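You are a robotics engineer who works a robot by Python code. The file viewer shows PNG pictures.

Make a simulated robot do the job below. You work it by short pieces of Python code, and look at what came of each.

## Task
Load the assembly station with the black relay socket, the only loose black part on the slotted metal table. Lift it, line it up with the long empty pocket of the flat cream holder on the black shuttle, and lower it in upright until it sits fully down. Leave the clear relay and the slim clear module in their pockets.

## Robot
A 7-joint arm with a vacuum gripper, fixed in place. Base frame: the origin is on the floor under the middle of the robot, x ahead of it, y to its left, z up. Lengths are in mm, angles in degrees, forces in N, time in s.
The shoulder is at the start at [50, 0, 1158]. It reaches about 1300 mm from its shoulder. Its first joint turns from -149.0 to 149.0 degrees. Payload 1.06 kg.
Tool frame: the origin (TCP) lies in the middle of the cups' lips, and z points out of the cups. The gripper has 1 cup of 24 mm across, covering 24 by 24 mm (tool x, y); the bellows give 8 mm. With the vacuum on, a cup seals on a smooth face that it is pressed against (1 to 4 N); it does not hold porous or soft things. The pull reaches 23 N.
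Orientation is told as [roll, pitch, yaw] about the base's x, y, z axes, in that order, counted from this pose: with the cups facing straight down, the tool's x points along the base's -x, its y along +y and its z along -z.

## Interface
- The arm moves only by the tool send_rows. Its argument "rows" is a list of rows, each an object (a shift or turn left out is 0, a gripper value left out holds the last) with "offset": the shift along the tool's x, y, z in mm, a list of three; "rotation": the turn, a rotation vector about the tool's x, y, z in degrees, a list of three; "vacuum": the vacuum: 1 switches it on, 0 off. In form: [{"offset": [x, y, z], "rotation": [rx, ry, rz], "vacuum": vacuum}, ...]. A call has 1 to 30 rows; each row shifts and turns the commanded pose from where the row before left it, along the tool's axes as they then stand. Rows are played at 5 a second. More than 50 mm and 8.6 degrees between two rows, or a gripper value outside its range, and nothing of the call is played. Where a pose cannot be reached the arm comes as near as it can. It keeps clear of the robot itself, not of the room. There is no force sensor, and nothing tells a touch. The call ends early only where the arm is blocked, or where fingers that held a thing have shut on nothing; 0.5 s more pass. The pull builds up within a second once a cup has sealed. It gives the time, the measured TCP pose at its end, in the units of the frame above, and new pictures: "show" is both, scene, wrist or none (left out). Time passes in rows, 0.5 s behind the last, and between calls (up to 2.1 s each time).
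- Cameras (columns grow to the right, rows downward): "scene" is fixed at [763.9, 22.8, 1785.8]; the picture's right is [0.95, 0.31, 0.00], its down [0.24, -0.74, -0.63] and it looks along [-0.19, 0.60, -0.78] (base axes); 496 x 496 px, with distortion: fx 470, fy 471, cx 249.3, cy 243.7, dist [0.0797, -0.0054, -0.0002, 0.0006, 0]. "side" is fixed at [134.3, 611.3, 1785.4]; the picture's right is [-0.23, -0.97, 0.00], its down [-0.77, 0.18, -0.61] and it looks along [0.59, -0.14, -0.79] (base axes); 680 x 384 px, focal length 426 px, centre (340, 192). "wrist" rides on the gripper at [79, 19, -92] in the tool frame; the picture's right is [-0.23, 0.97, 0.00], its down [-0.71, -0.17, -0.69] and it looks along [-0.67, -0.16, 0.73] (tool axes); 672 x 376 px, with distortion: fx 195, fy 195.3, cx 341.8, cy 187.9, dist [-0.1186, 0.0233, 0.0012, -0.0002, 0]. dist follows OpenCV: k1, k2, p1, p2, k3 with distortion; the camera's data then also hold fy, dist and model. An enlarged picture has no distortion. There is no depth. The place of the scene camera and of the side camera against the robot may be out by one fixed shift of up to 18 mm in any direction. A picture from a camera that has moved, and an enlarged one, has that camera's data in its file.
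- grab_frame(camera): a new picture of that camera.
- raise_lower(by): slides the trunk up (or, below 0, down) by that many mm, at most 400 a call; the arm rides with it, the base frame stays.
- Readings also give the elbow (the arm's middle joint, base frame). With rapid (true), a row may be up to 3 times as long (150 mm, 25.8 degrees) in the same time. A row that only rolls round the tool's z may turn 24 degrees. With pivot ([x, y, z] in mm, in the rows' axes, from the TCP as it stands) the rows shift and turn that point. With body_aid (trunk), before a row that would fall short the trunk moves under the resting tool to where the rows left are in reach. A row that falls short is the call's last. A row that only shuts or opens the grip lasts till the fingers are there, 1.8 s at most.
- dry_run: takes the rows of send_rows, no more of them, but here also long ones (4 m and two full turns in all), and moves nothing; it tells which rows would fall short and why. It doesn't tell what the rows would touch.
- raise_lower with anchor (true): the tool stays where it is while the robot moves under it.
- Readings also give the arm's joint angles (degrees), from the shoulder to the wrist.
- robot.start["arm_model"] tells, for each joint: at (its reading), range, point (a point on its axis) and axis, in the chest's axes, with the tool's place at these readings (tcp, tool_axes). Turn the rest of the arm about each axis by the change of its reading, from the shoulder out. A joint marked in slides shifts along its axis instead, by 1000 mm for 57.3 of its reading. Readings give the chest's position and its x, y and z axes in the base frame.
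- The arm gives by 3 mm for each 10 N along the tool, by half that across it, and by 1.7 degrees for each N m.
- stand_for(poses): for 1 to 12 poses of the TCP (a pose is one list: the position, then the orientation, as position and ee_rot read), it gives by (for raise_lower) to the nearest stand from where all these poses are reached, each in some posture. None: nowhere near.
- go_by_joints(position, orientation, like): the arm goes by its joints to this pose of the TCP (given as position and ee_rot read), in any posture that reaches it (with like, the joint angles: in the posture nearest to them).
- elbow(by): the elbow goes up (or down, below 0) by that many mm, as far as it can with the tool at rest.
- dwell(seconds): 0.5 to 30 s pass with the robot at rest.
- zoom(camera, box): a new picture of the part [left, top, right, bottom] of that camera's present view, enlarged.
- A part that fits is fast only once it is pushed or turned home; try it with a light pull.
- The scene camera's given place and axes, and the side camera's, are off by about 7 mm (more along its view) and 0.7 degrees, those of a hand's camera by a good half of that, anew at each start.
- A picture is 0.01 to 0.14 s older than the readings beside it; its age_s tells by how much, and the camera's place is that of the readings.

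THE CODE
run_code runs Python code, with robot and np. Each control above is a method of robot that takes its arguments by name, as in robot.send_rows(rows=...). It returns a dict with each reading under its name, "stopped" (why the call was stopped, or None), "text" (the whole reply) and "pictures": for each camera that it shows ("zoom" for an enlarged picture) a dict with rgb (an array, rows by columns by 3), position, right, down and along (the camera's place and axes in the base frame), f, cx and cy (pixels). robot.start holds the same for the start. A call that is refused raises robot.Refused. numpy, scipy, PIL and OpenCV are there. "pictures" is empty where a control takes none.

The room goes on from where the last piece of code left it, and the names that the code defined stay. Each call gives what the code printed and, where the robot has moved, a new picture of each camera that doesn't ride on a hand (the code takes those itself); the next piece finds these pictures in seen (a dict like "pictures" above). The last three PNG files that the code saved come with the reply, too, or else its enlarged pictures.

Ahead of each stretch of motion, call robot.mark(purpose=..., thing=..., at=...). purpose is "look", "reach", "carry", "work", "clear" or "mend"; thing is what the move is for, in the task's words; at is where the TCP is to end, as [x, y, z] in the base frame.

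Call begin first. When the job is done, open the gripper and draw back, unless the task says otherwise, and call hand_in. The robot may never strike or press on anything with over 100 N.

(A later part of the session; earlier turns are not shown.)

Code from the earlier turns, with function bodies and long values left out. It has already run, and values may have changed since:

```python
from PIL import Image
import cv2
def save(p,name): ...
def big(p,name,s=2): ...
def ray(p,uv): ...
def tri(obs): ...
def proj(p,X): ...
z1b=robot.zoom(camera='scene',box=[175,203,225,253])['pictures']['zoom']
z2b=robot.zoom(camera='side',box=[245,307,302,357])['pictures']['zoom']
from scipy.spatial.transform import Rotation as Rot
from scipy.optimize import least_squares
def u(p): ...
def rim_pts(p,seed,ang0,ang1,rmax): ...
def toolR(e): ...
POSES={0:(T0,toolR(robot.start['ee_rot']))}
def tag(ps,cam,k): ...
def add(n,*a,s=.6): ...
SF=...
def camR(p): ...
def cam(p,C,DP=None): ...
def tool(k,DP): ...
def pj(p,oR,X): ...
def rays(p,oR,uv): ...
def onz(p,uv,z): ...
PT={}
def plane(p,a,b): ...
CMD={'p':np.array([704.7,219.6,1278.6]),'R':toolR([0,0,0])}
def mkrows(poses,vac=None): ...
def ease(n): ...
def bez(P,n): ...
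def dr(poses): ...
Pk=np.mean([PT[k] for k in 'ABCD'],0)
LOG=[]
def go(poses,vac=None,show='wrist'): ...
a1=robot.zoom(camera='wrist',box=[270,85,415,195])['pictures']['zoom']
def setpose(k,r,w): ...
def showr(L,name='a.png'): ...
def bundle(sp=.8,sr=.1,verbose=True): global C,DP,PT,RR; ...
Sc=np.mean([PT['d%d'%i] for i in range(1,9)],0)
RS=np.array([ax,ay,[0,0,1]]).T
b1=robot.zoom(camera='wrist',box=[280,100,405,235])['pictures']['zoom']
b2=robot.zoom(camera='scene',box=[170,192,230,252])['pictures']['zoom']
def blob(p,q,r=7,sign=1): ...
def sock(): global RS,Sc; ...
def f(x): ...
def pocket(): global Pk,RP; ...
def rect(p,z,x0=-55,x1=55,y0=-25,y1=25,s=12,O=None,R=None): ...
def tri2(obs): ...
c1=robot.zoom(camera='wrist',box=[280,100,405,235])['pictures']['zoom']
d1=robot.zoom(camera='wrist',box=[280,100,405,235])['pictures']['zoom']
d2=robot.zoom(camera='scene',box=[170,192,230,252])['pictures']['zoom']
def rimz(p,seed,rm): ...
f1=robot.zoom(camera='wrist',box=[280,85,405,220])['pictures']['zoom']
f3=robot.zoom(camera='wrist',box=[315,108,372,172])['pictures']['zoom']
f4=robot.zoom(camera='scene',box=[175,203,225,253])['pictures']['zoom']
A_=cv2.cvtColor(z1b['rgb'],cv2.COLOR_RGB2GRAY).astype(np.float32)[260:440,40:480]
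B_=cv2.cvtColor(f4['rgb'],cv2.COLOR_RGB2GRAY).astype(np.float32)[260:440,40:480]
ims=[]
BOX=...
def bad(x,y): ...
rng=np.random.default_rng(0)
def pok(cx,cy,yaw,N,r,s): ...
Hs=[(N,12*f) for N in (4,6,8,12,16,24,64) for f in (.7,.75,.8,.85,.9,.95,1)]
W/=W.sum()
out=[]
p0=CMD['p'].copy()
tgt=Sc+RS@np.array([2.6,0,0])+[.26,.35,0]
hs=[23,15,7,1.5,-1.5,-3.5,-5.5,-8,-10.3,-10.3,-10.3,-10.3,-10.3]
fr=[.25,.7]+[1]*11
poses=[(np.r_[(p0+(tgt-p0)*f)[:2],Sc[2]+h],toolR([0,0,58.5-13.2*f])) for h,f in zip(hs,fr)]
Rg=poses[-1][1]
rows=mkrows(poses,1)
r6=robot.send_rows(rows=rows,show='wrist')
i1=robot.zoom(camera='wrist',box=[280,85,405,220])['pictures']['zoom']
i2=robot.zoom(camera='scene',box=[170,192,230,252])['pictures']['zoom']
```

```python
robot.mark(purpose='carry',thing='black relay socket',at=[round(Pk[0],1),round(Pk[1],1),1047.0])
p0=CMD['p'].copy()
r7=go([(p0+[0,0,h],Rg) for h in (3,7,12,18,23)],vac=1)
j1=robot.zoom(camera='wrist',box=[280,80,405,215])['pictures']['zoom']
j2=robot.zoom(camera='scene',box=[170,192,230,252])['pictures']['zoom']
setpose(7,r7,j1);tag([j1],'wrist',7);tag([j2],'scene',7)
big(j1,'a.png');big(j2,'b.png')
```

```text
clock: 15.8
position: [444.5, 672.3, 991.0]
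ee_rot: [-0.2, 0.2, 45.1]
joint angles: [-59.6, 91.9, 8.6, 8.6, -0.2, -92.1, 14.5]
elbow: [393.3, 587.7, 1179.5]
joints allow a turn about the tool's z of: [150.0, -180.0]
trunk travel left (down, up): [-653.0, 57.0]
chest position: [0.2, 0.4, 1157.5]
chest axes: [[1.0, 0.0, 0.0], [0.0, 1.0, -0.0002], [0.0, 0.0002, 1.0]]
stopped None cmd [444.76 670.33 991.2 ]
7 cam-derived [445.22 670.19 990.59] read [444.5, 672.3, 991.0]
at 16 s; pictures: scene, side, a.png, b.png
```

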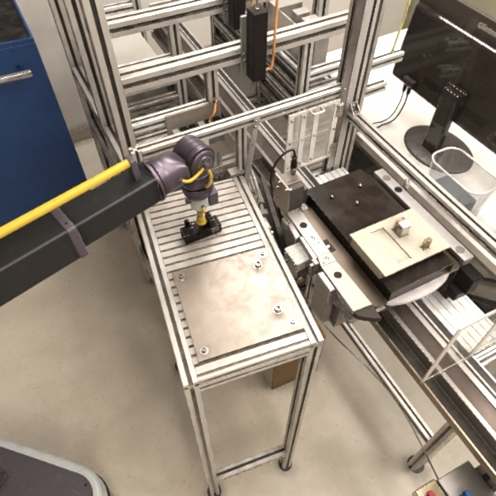

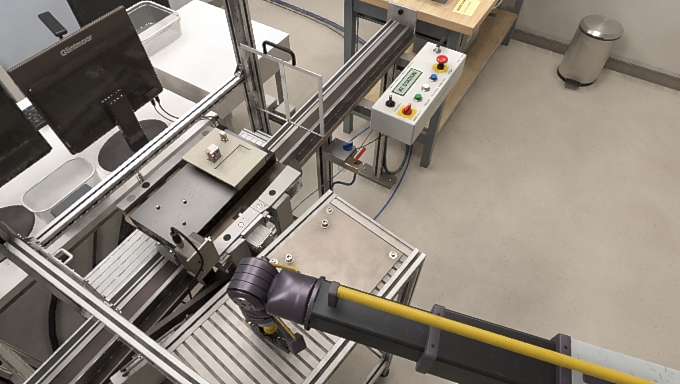

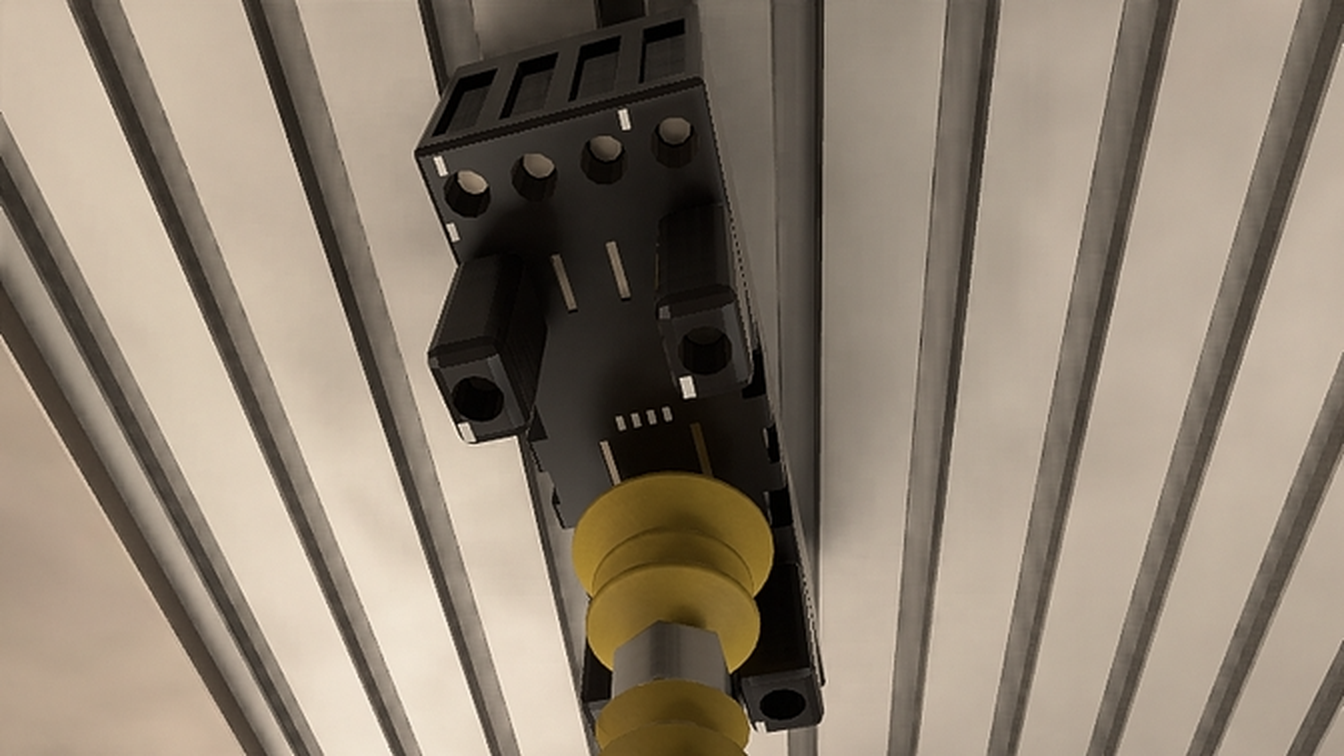

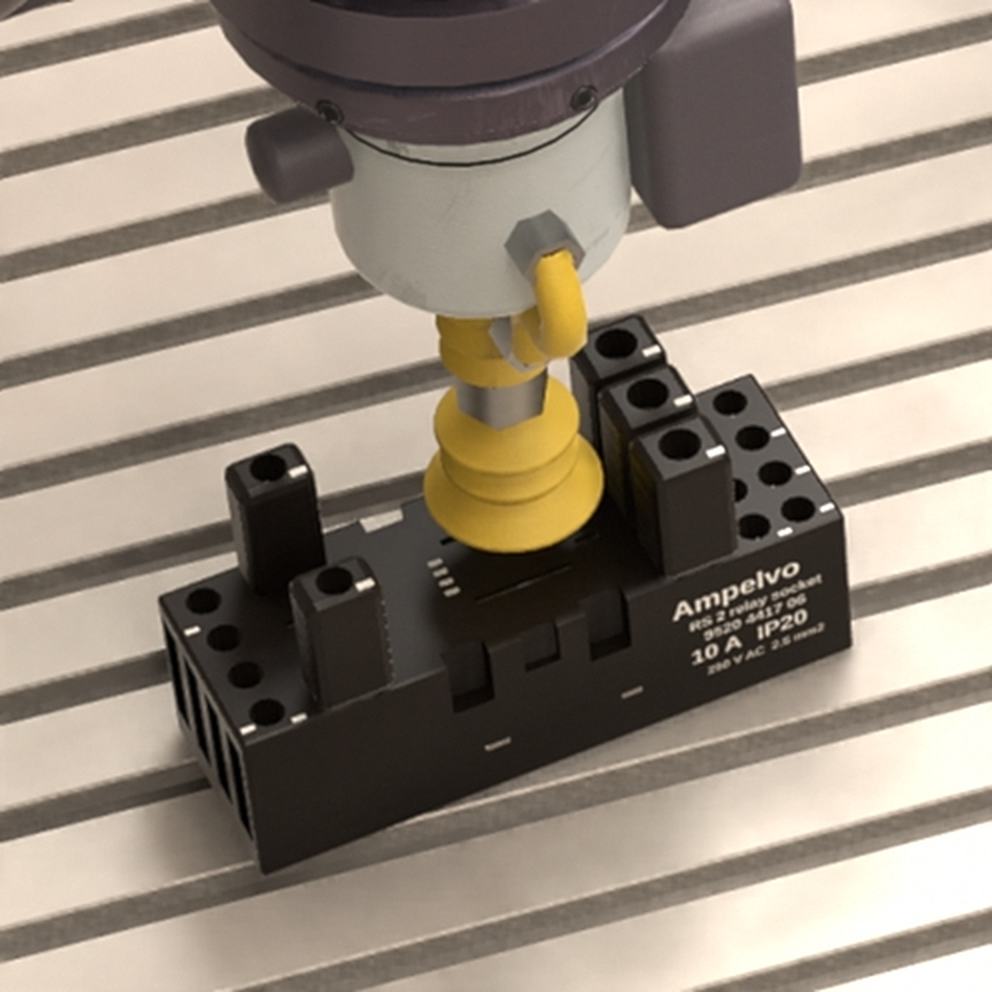

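```python
SM={n:(PT[n]-Sc)@RS for n in list(SF)+['n1','n2','n3','b1']}
def pnp(p,obs):
    # socket pose in the tool frame
    oR=cam(p,C,None);T,R=POSES[p['k']]
    X=np.array([SM[n] for n in obs]);uv=np.array([u(q) for q in obs.values()])
    Rb=R@np.diag([-1.,1,-1])
    def f(x): return (pj(p,oR,T+x[:3]@Rb.T+X@(Rb@Rot.from_rotvec(np.radians(x[3:])).as_matrix()).T)-uv).ravel()
    s=least_squares(f,np.zeros(6));Q=Rot.from_rotvec(np.radians(s.x[3:])).as_matrix()
    print('k',p['k'],'tool in socket',-s.x[:3]@Q,'rot',s.x[3:],'rms',np.sqrt((s.fun**2).mean()).round(2));return s.x
pnp(d1,{'d4':(550,124),'d3':(634,124),'d2':(718,124),'d1':(801,123),'t2':(538,376),'t1':(813,376),'m2':(513,409),'m1':(781,409),'n1':(530,88),'n2':(755,87),'n3':(521,163)})
pnp(i1,{'d4':(447,253),'d3':(524,235),'d2':(603,216),'d1':(686,197),'t2':(457,499),'t1':(722,448),'m2':(445,533),'m1':(701,487),'n1':(416,223.5),'n2':(628,173),'n3':(431,295.5)})
pnp(j1,{'d4':(467,193),'d3':(534,176),'d2':(603,159),'d1':(674,142),'t2':(478,399),'t1':(705,351),'m2':(466,432),'m1':(687.5,387),'n1':(440.5,166),'n2':(625,119),'n3':(452.5,232),'w4':(620.5,423),'w1':(667.5,414),'t3':(782,704)})
print('rim',rimz(i1,(673,562),66),rimz(j1,(673,552),62),rimz(d1,(673,470),66))
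np.set_printoptions(precision=4)
for p in (a1,b1,c1,d1,f1,i1,j1): print(p['k'],p['right'],p['along'])
np.set_printoptions(precision=2)
l1=robot.zoom(camera='side',box=[245,295,305,355])['pictures']['zoom']
l2=robot.zoom(camera='wrist',box=[270,150,420,300])['pictures']['zoom']
big(l1,'a.png');big(l2,'b.png')
Image.fromarray(np.hstack([cv2.resize(p['rgb'][170:350,180:340],None,fx=3,fy=3,interpolation=cv2.INTER_CUBIC) for p in (b2,d2,i2)])).save('c.png')
```

```text
k 4 tool in socket [ 2.09 -0.27 -5.69] rot [  0.1    0.26 -13.11] rms 0.19
k 6 tool in socket [ 2.53 -0.24 -7.56] rot [ 0.26 -0.46  0.18] rms 0.25
k 7 tool in socket [ 3.14  0.93 12.36] rot [ 0.05 -0.18 -0.05] rms 0.25
rim [-7.63 12.68] [-0.13 12.64] [-6.04 12.85]
1 [-0.7073  0.7069 -0.0018] [ 0.485   0.4836 -0.7287]
2 [-0.7046  0.7096 -0.0034] [ 0.4876  0.4808 -0.7288]
3 [-0.7044  0.7098 -0.0018] [ 0.4869  0.4814 -0.7289]
4 [-0.7056  0.7086 -0.002 ] [ 0.4863  0.4821 -0.7288]
5 [-0.7058  0.7084 -0.0024] [ 0.486  0.482 -0.729]
6 [-0.523   0.8524 -0.0034] [ 0.5841  0.3554 -0.7297]
7 [-0.523   0.8522 -0.0048] [ 0.5845  0.3546 -0.7298]
at 16 s; pictures: a.png, b.png, c.png
```

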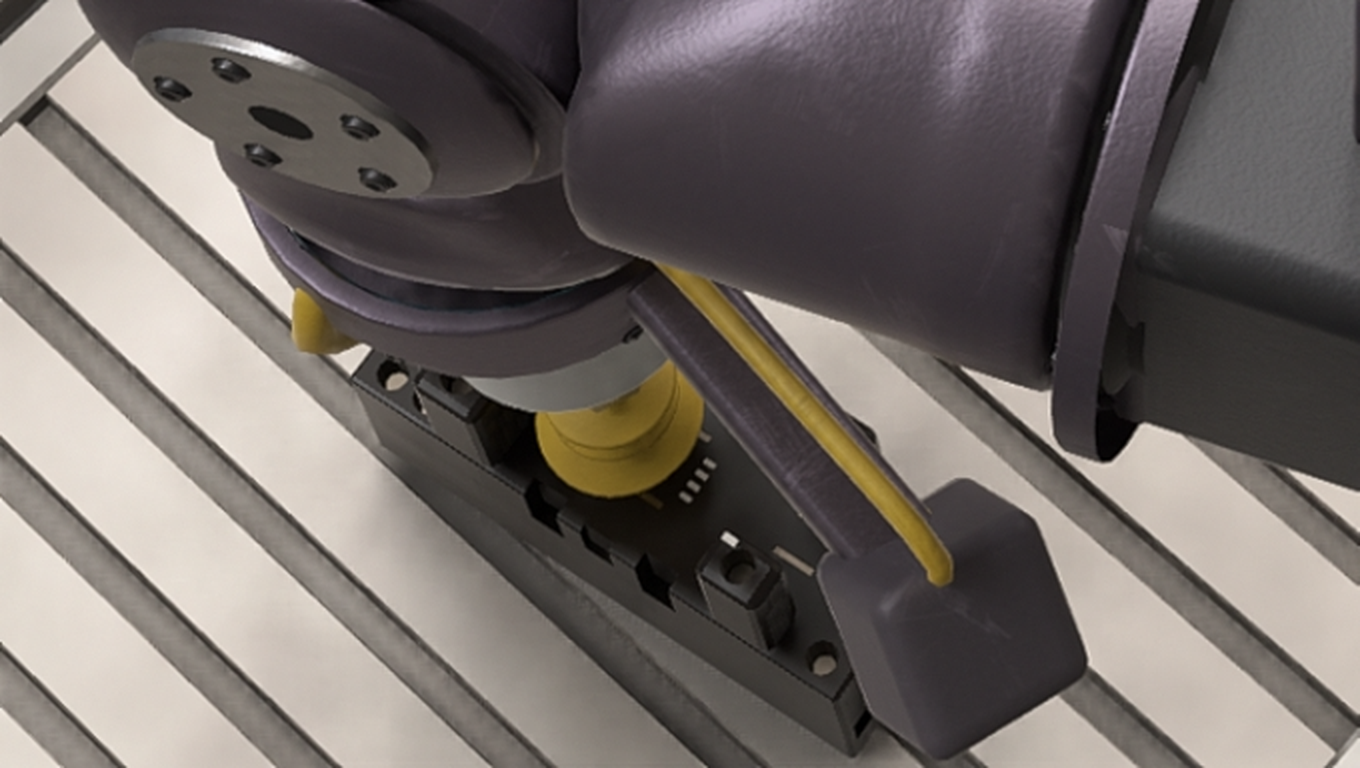

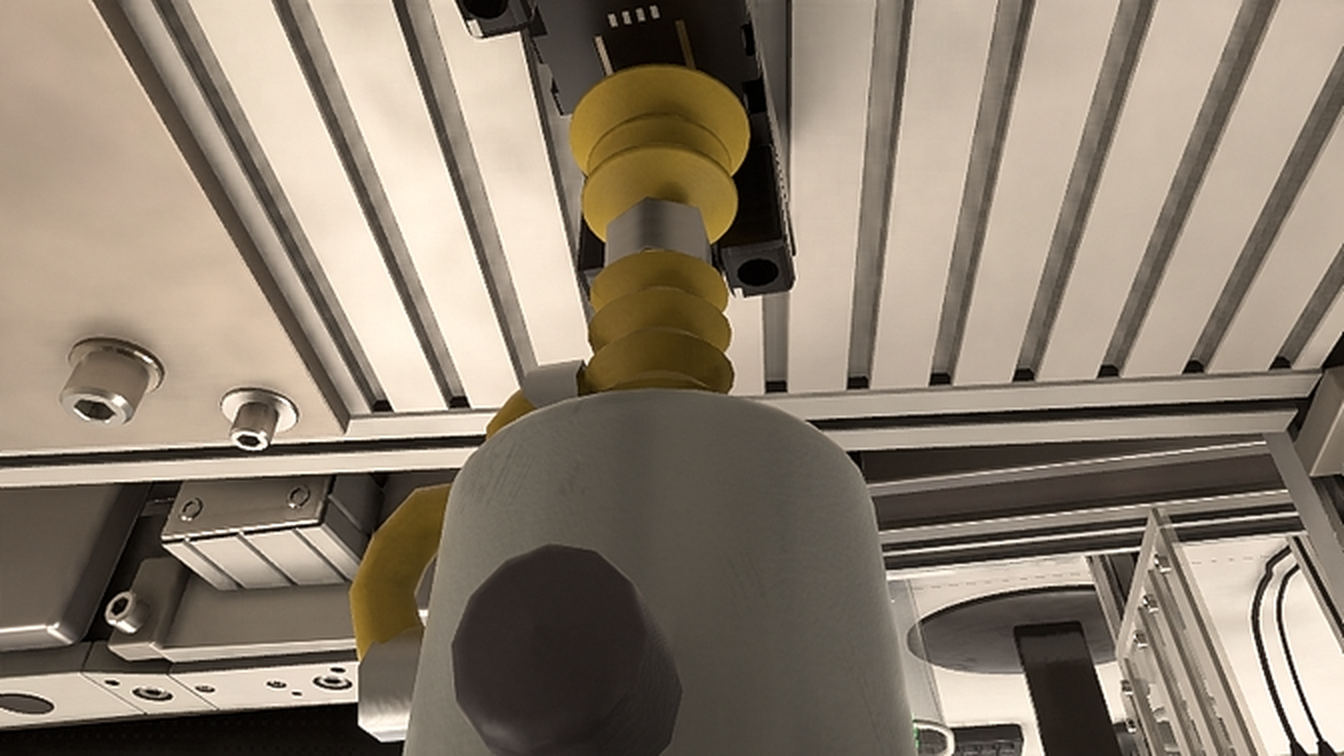

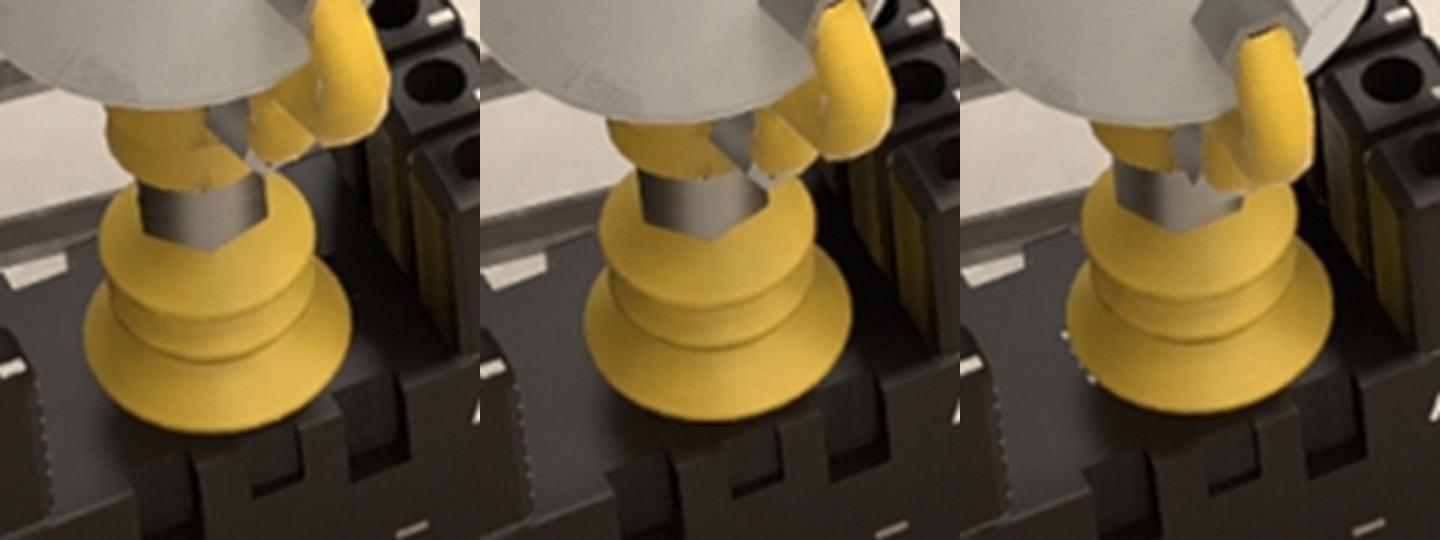

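```python
E=rng.normal(0,1,(30,2))
def okm(cx,cy,yaws,N,rs,s):
    a=np.radians(np.array(yaws,float)+180)[None,:,None]+(np.arange(N)*2*np.pi/N)[None,None,:]
    ok=True
    for r in rs: ok=ok&~bad(cx+s*E[:,0,None,None]+r*np.cos(a),cy+s*E[:,1,None,None]+r*np.sin(a)).any(2)
    return ok
Hs=[(N,(12*f,)) for N in (6,8,12,16,24,32,64) for f in (.7,.75,.8,.85,.9,.95,1,1.05)]+[(N,(12*f,12*g)) for N in (8,12,16) for f in (.9,1) for g in (.5,.7,.8)]
W=np.array([(1-.5*okm(-.14,-.72,[13.2],N,r,.15).mean())*(1-okm(2.07,-.2,[13.2],N,r,.15).mean())*(1-okm(2.7,.1,[0],N,r,.3).mean()) for N,r in Hs]);W/=W.sum()
for cx in (-10,-8,-6,-4,-3,-2.3,-1.8,-1.2,-.6,0,.6):
    print(cx,[round(sum(w*okm(cx,0,np.arange(0,-tw-1,-1),N,r,.4).any(1).mean() for w,(N,r) in zip(W,Hs)),2).item() for tw in (0,5,10,15,30,45)],
     [round(sum(w*okm(cx,0,[y],N,r,.4).mean() for w,(N,r) in zip(W,Hs)),2).item() for y in (0,4,8,12,15,19,22.5)])
```

```text
-10 [0.19, 0.36, 0.52, 0.6, 0.67, 0.68] [0.19, 0.2, 0.17, 0.2, 0.25, 0.33, 0.31]
-8 [0.14, 0.3, 0.44, 0.52, 0.6, 0.61] [0.14, 0.15, 0.12, 0.14, 0.17, 0.2, 0.17]
-6 [0.09, 0.24, 0.37, 0.44, 0.51, 0.52] [0.09, 0.1, 0.09, 0.13, 0.16, 0.19, 0.16]
-4 [0.09, 0.24, 0.37, 0.44, 0.51, 0.52] [0.09, 0.1, 0.09, 0.13, 0.16, 0.19, 0.16]
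-3 [0.09, 0.24, 0.37, 0.44, 0.51, 0.52] [0.09, 0.1, 0.09, 0.12, 0.16, 0.2, 0.16]
-2.3 [0.1, 0.25, 0.38, 0.45, 0.51, 0.52] [0.1, 0.11, 0.1, 0.12, 0.17, 0.21, 0.17]
-1.8 [0.12, 0.27, 0.39, 0.46, 0.52, 0.52] [0.12, 0.12, 0.1, 0.13, 0.2, 0.21, 0.17]
-1.2 [0.17, 0.3, 0.4, 0.46, 0.51, 0.51] [0.17, 0.13, 0.09, 0.14, 0.21, 0.21, 0.18]
-0.6 [0.19, 0.31, 0.41, 0.47, 0.49, 0.5] [0.19, 0.13, 0.09, 0.14, 0.19, 0.17, 0.18]
0 [0.17, 0.28, 0.39, 0.45, 0.47, 0.48] [0.17, 0.11, 0.14, 0.11, 0.11, 0.15, 0.22]
0.6 [0.15, 0.23, 0.35, 0.4, 0.42, 0.43] [0.15, 0.12, 0.15, 0.1, 0.08, 0.14, 0.23]
at 16 s; pictures: none, as the robot has not moved
```

```python
p0=CMD['p'].copy(); tgt=Sc+RS@np.array([-2.2,.1,0])+[.2,.2,0]; print((tgt-p0)@RS)
hs=[9,4,0,-1.8,-3,-4,-4.8,-5.4,-5.7,-5.7]+[-5.7]*8; fr=[.5,.95]+[1]*16; ys=[45.3]*10+[45.3-2*i for i in range(1,9)]
poses=[(np.r_[(p0+(tgt-p0)*f)[:2],Sc[2]+h],toolR([0,0,y])) for h,f,y in zip(hs,fr,ys)]
robot.mark(purpose='mend',thing='black relay socket',at=poses[-1][0].round(1).tolist())
r8=go(poses,vac=1)
def look(k,r):
    a=robot.zoom(camera='wrist',box=[270,85,395,220])['pictures']['zoom']
    b=robot.zoom(camera='scene',box=[170,192,230,252])['pictures']['zoom']
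    setpose(k,r,a);tag([a],'wrist',k);tag([b],'scene',k);big(a,'a.png');big(b,'b.png');return a,b
m1,m2=look(8,r8)
```

```text
[ -4.95   0.04 -12.7 ]
clock: 19.8
position: [439.4, 666.9, 973.6]
ee_rot: [-0.3, 0.1, 29.3]
joint angles: [-59.7, 90.7, 8.4, 8.4, -0.1, -90.8, 30.4]
elbow: [390.8, 581.7, 1166.7]
joints allow a turn about the tool's z of: [140.0, -200.0]
trunk travel left (down, up): [-653.0, 57.0]
chest position: [0.1, -0.0, 1157.5]
chest axes: [[1.0, 0.0, 0.0001], [0.0, 1.0, 0.0001], [-0.0001, -0.0001, 1.0]]
stopped None cmd [441.25 666.84 972.8 ]
8 cam-derived [441.49 666.09 974.26] read [439.4, 666.9, 973.6]
at 20 s; pictures: scene, side, a.png, b.png
```

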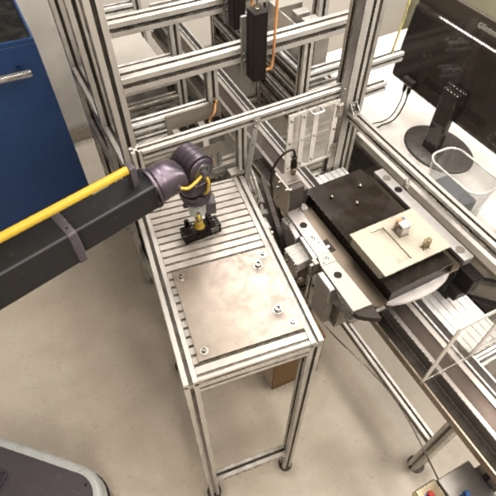

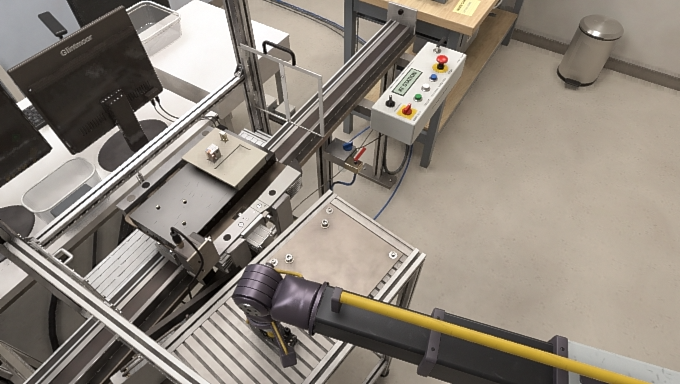

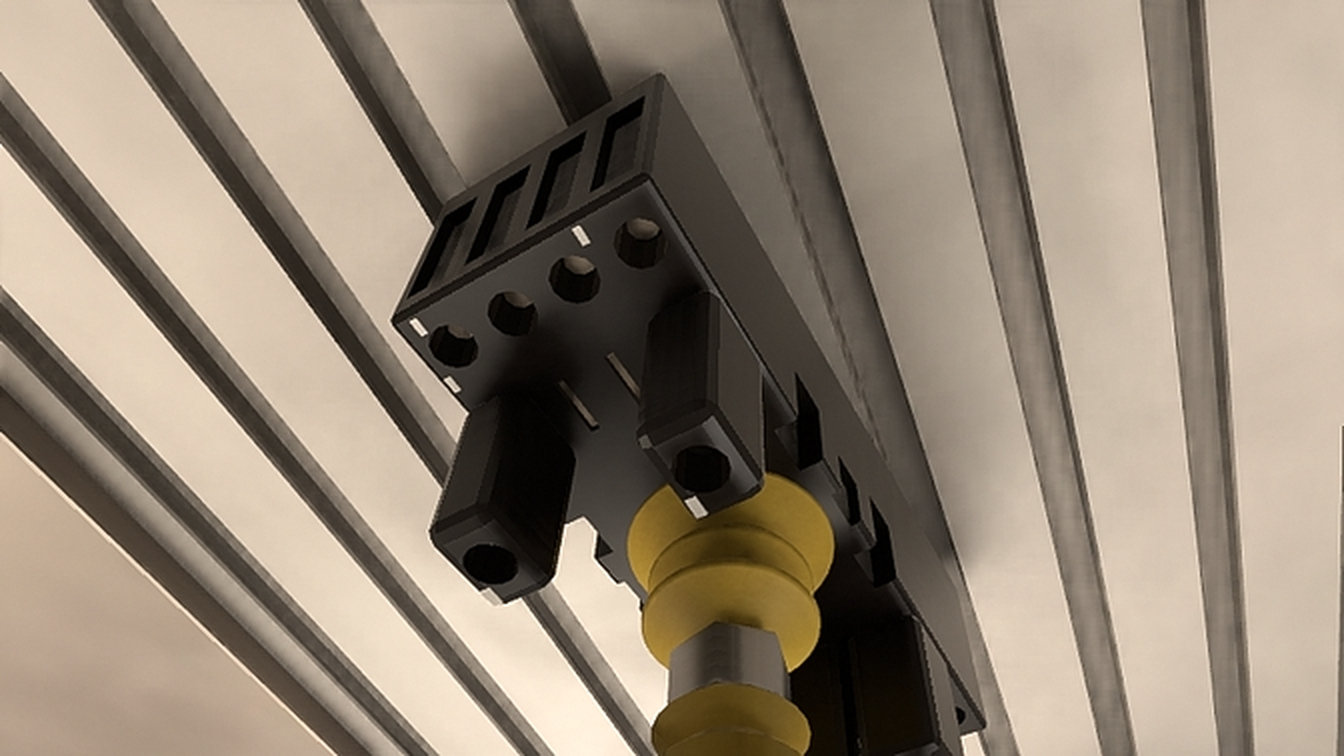

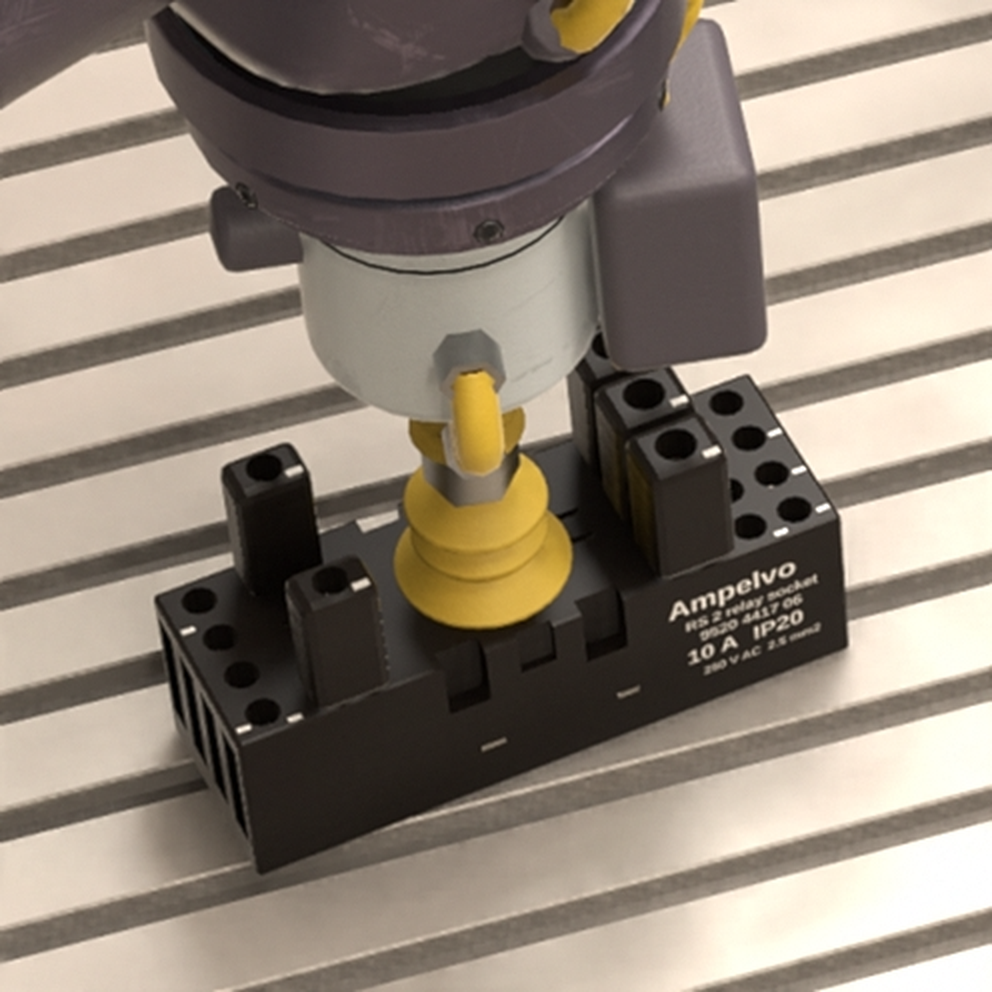

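```python
p0=CMD['p'].copy();Rg=CMD['R']
robot.mark(purpose='mend',thing='black relay socket',at=(p0+[0,0,11]).round(1).tolist())
r9=go([(p0+[0,0,h],Rg) for h in (2,5,8,11)],vac=1)
n1,n2=look(9,r9)
```

```text
clock: 20.8
position: [440.0, 667.4, 984.1]
ee_rot: [-0.3, 0.1, 29.2]
joint angles: [-59.7, 91.4, 8.4, 8.4, -0.1, -91.6, 30.5]
elbow: [391.6, 581.9, 1174.9]
joints allow a turn about the tool's z of: [140.0, -200.0]
trunk travel left (down, up): [-653.0, 57.0]
chest position: [0.2, 0.3, 1157.5]
chest axes: [[1.0, 0.0, 0.0], [0.0, 1.0, -0.0001], [0.0, 0.0001, 1.0]]
stopped None cmd [441.25 666.84 983.8 ]
9 cam-derived [440.12 666.96 984.66] read [440.0, 667.4, 984.1]
at 21 s; pictures: scene, side, a.png, b.png
```

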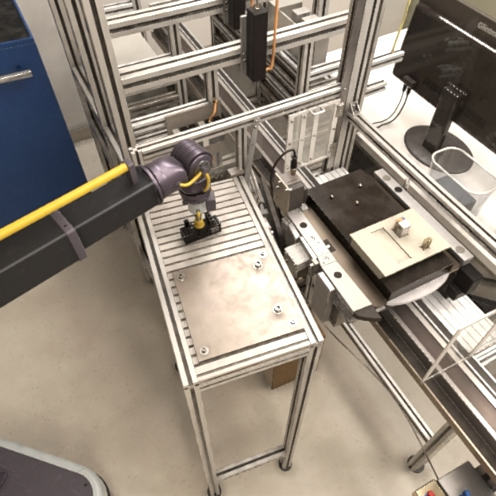

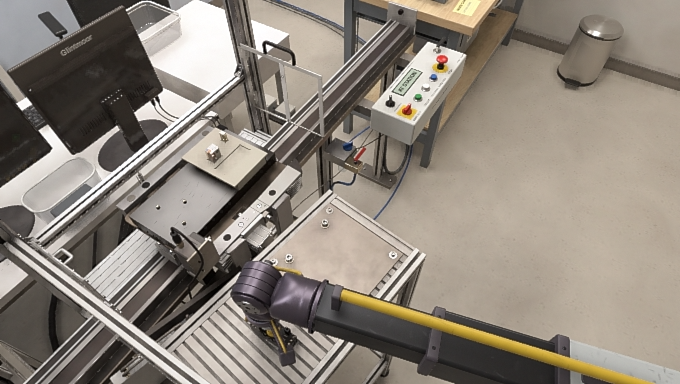

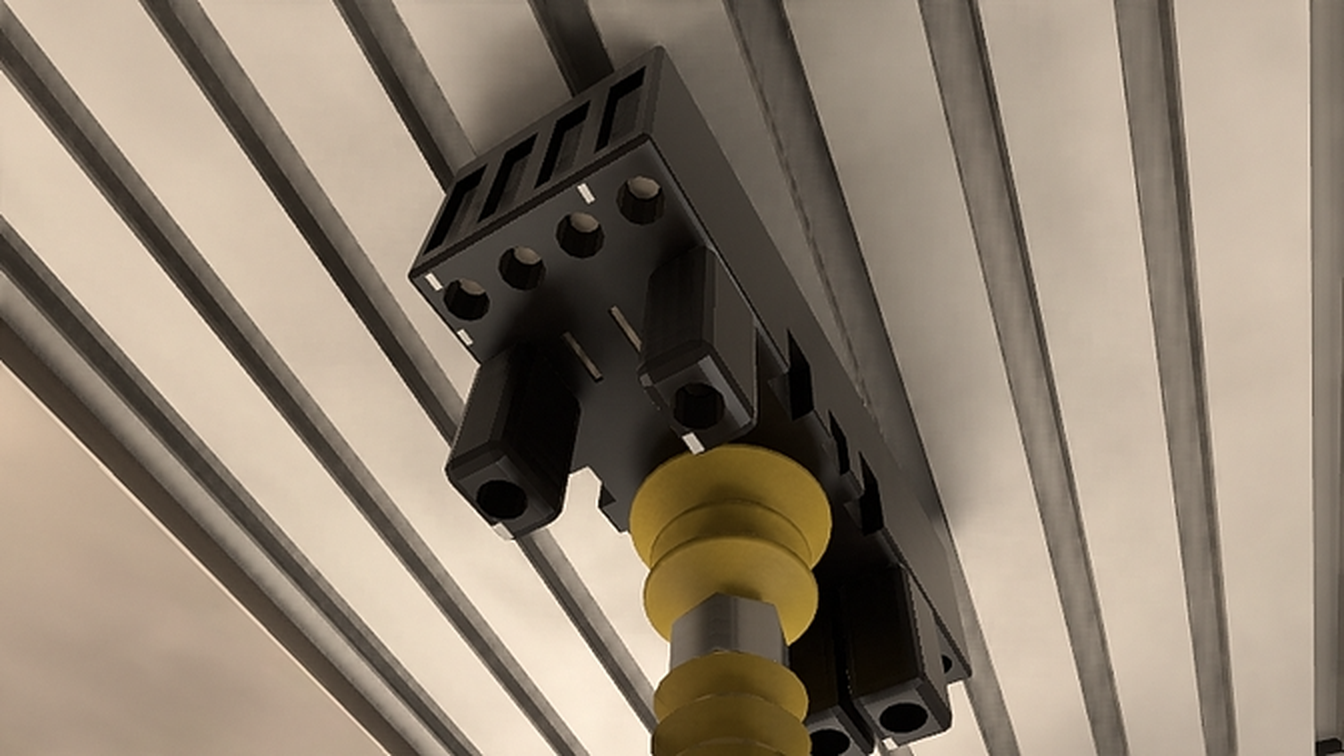

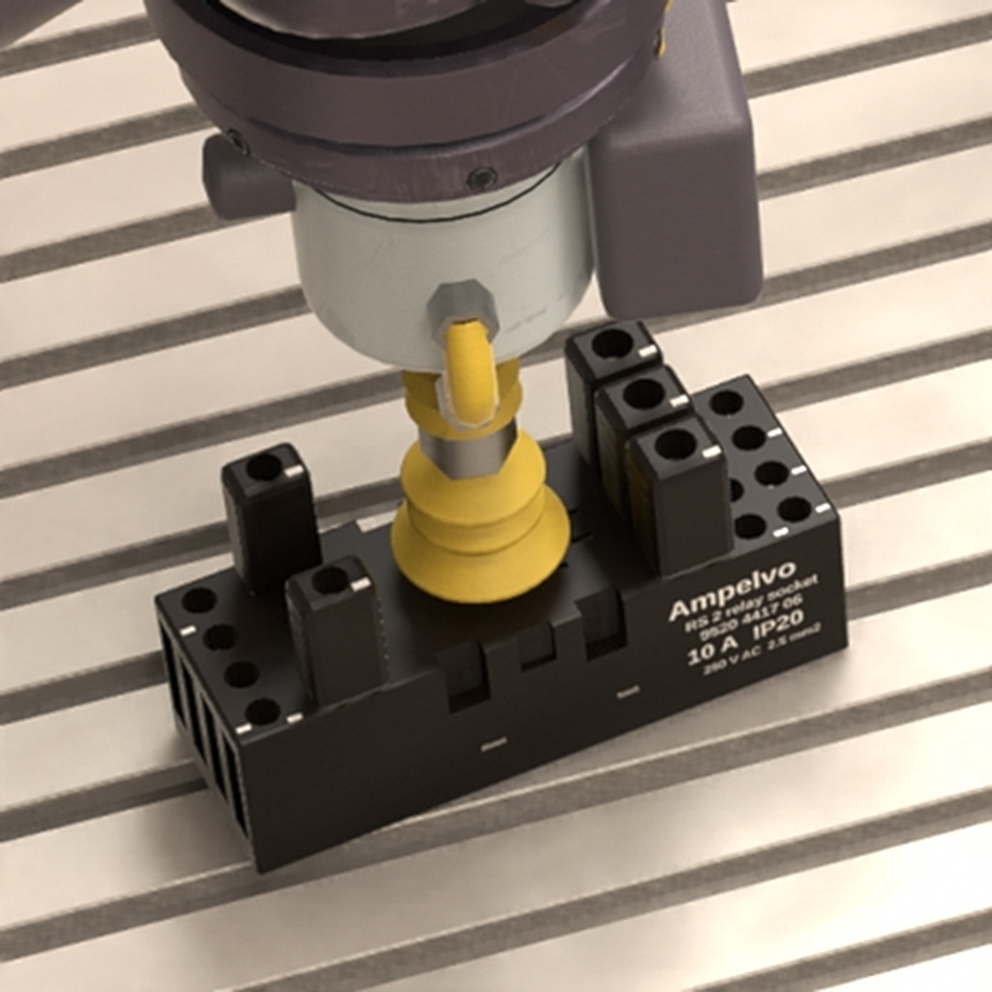

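```python
x8=pnp(m1,{'d4':(454,346),'d3':(512,314),'d2':(575,279),'d1':(641,243),'t2':(490,563),'t1':(701,470),'m1':(696,506.5),'n1':(418.5,327),'n2':(581.5,236),'n3':(452,385)})
x9=pnp(n1,{'d4':(467,299),'d3':(522,268),'d2':(581,235),'d1':(641,200),'t2':(501,498),'t1':(698,406),'m1':(693.5,442.5),'n1':(433.5,282),'n2':(586,193.5),'n3':(464.5,337.5),'t3':(903,717),'t4':(827,742)})
print(rimz(m1,(731,545),66))
```

```text
k 8 tool in socket [-2.54 -0.27 -4.59] rot [ 0.16 -0.63 15.65] rms 0.3
k 9 tool in socket [-2.23  0.55  5.59] rot [-0.04 -0.38 15.67] rms 0.31
[-5.36 12.76]
at 21 s; pictures: none, as the robot has not moved
```

```python
p0=CMD['p'].copy(); tgt=p0+RS@np.array([-7.0,-.2,0])
hs=[4.5,2,-1.5,-4,-5.7,-6]+[-6]*14; fr=[.5,.95]+[1]*18; ys=[29.3]*8+[29.3+2.5*i for i in range(1,13)]
poses=[(np.r_[(p0+(tgt-p0)*f)[:2],Sc[2]+h],toolR([0,0,y])) for h,f,y in zip(hs,fr,ys)]
def go2(poses,vacs):
    rows=mkrows(poses)
    for r,v in zip(rows,vacs): r['vacuum']=v
    r=robot.send_rows(rows=rows);CMD['p'],CMD['R']=np.array(poses[-1][0]),poses[-1][1];LOG.append((dict(CMD),r));print(r['text'],r['stopped'],CMD['p']);return r
robot.mark(purpose='mend',thing='black relay socket',at=poses[-1][0].round(1).tolist())
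r10=go2(poses,[0.0]*5+[1.0]*15)
p1,p2=look(10,r10)
```

```text
clock: 25.5
position: [436.9, 659.7, 972.9]
ee_rot: [-0.3, 0.1, 59.1]
joint angles: [-59.7, 90.6, 8.2, 8.2, -0.1, -90.7, 0.7]
elbow: [385.8, 575.9, 1164.9]
joints allow a turn about the tool's z of: [170.0, -170.0]
trunk travel left (down, up): [-653.0, 57.0]
chest position: [-0.0, -0.1, 1157.6]
chest axes: [[1.0, 0.0, 0.0002], [0.0, 1.0, 0.0002], [-0.0002, -0.0002, 1.0]] None [436.47 661.72 972.5 ]
10 cam-derived [437.   661.04 973.56] read [436.9, 659.7, 972.9]
at 25 s; pictures: scene, side, a.png, b.png
```

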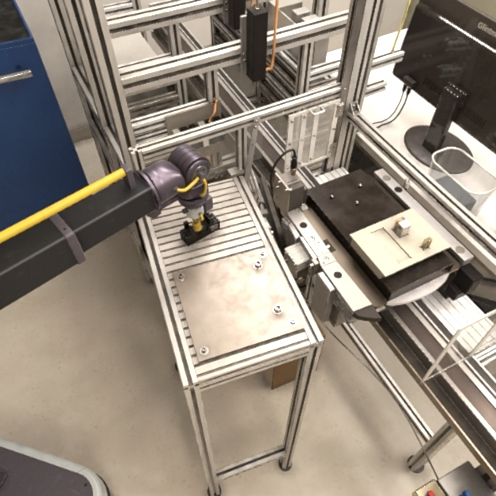

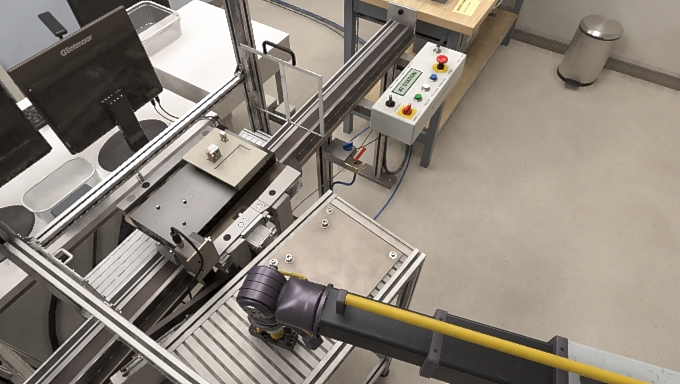

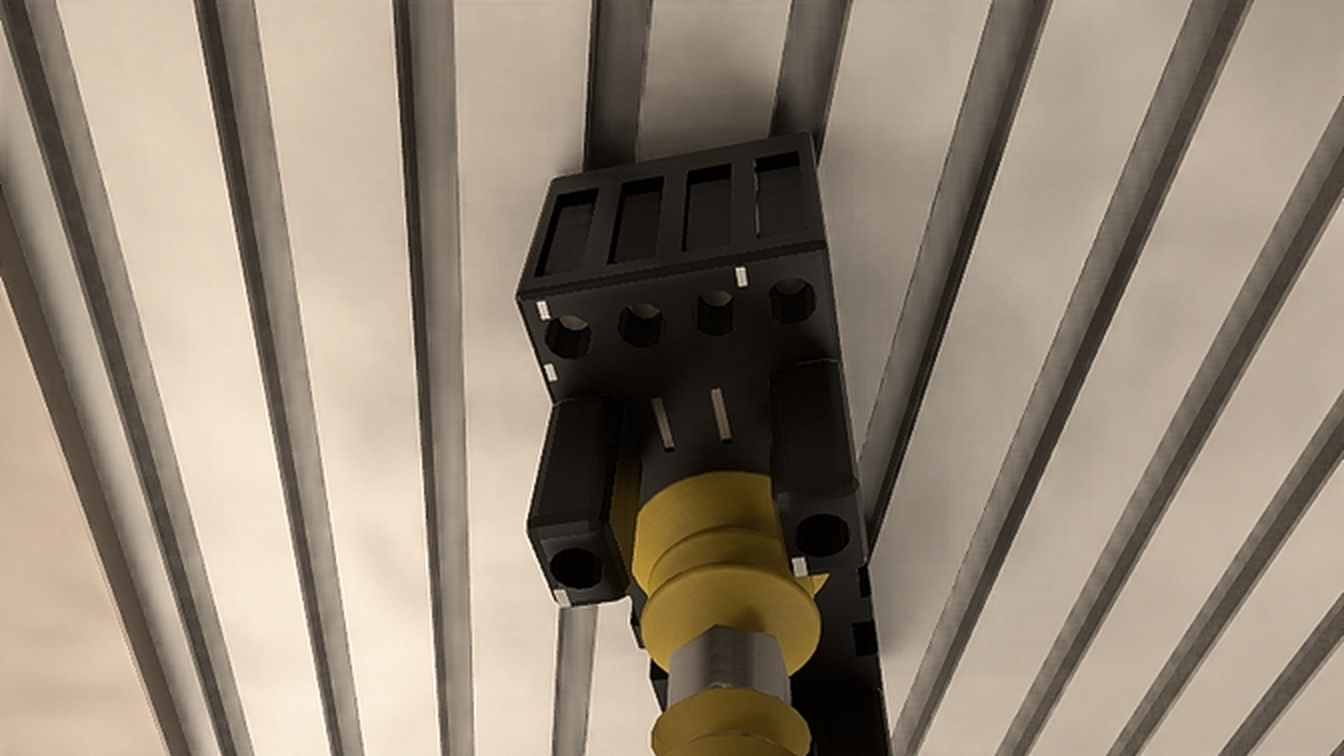

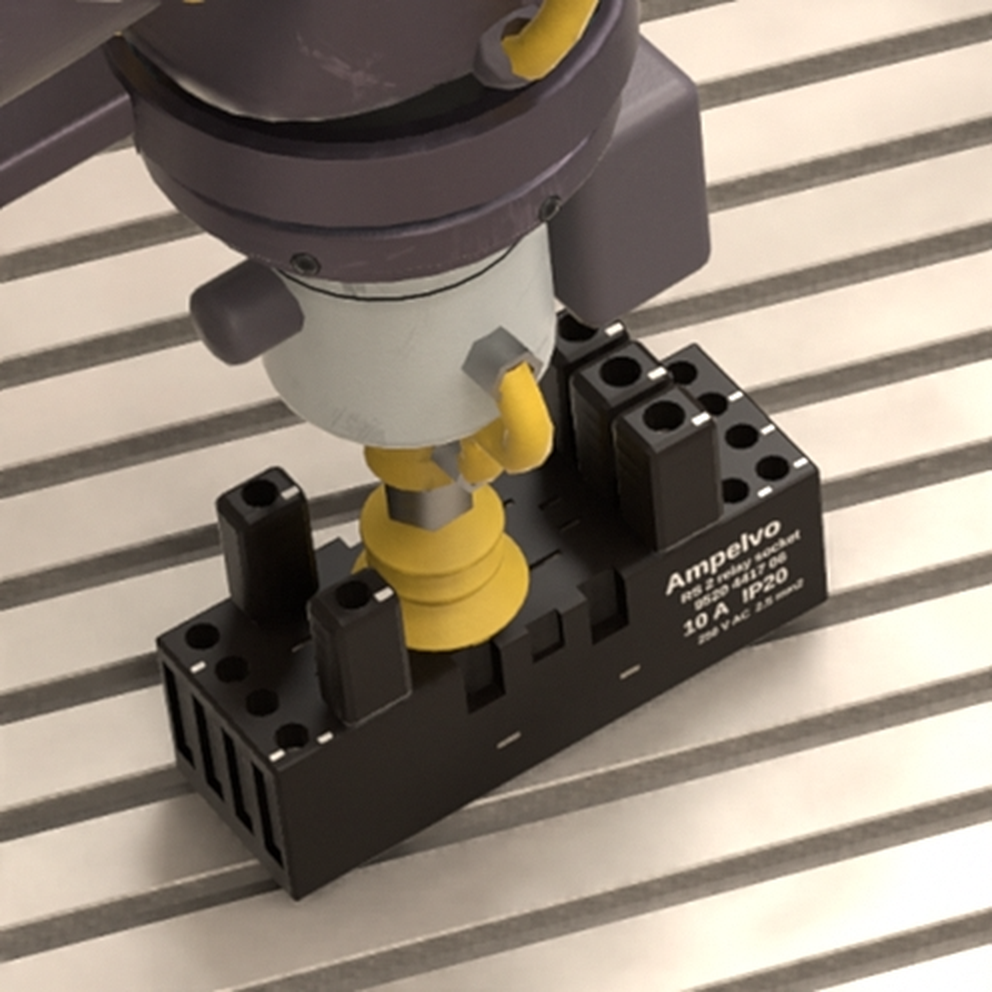

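```python
x10=pnp(p1,{'d4':(568,337),'d3':(641,325),'d2':(716,312),'d1':(793,300),'t2':(577,568),'t1':(823,535),'m1':(799,566.5),'m2':(562,599),'n1':(543.5,310),'n2':(741.5,277),'n3':(550,372.5)})
robot.mark(purpose='carry',thing='black relay socket',at=[round(Pk[0]-6.7,1),round(Pk[1]+6.7,1),1047.0])
p0=CMD['p'].copy();Rg=CMD['R']
r11=go2([(p0+[0,0,h],Rg) for h in (1.5,4,8,14,21,26)],[1.0]*6)
q1_,q2_=look(11,r11)
```

```text
k 10 tool in socket [-8.73 -0.83 -5.5 ] rot [ 0.13 -0.58 -3.09] rms 0.23
clock: 27.0
position: [436.8, 660.6, 997.9]
ee_rot: [-0.3, 0.1, 59.1]
joint angles: [-59.7, 92.5, 8.2, 8.2, -0.2, -92.6, 0.6]
elbow: [383.7, 573.8, 1188.5]
joints allow a turn about the tool's z of: [170.0, -170.0]
trunk travel left (down, up): [-653.0, 57.0]
chest position: [0.2, 0.3, 1157.5]
chest axes: [[1.0, 0.0, 0.0], [0.0, 1.0, -0.0001], [0.0, 0.0001, 1.0]] None [436.47 661.72 998.5 ]
11 cam-derived [437.1  661.64 997.86] read [436.8, 660.6, 997.9]
at 27 s; pictures: scene, side, a.png, b.png
```

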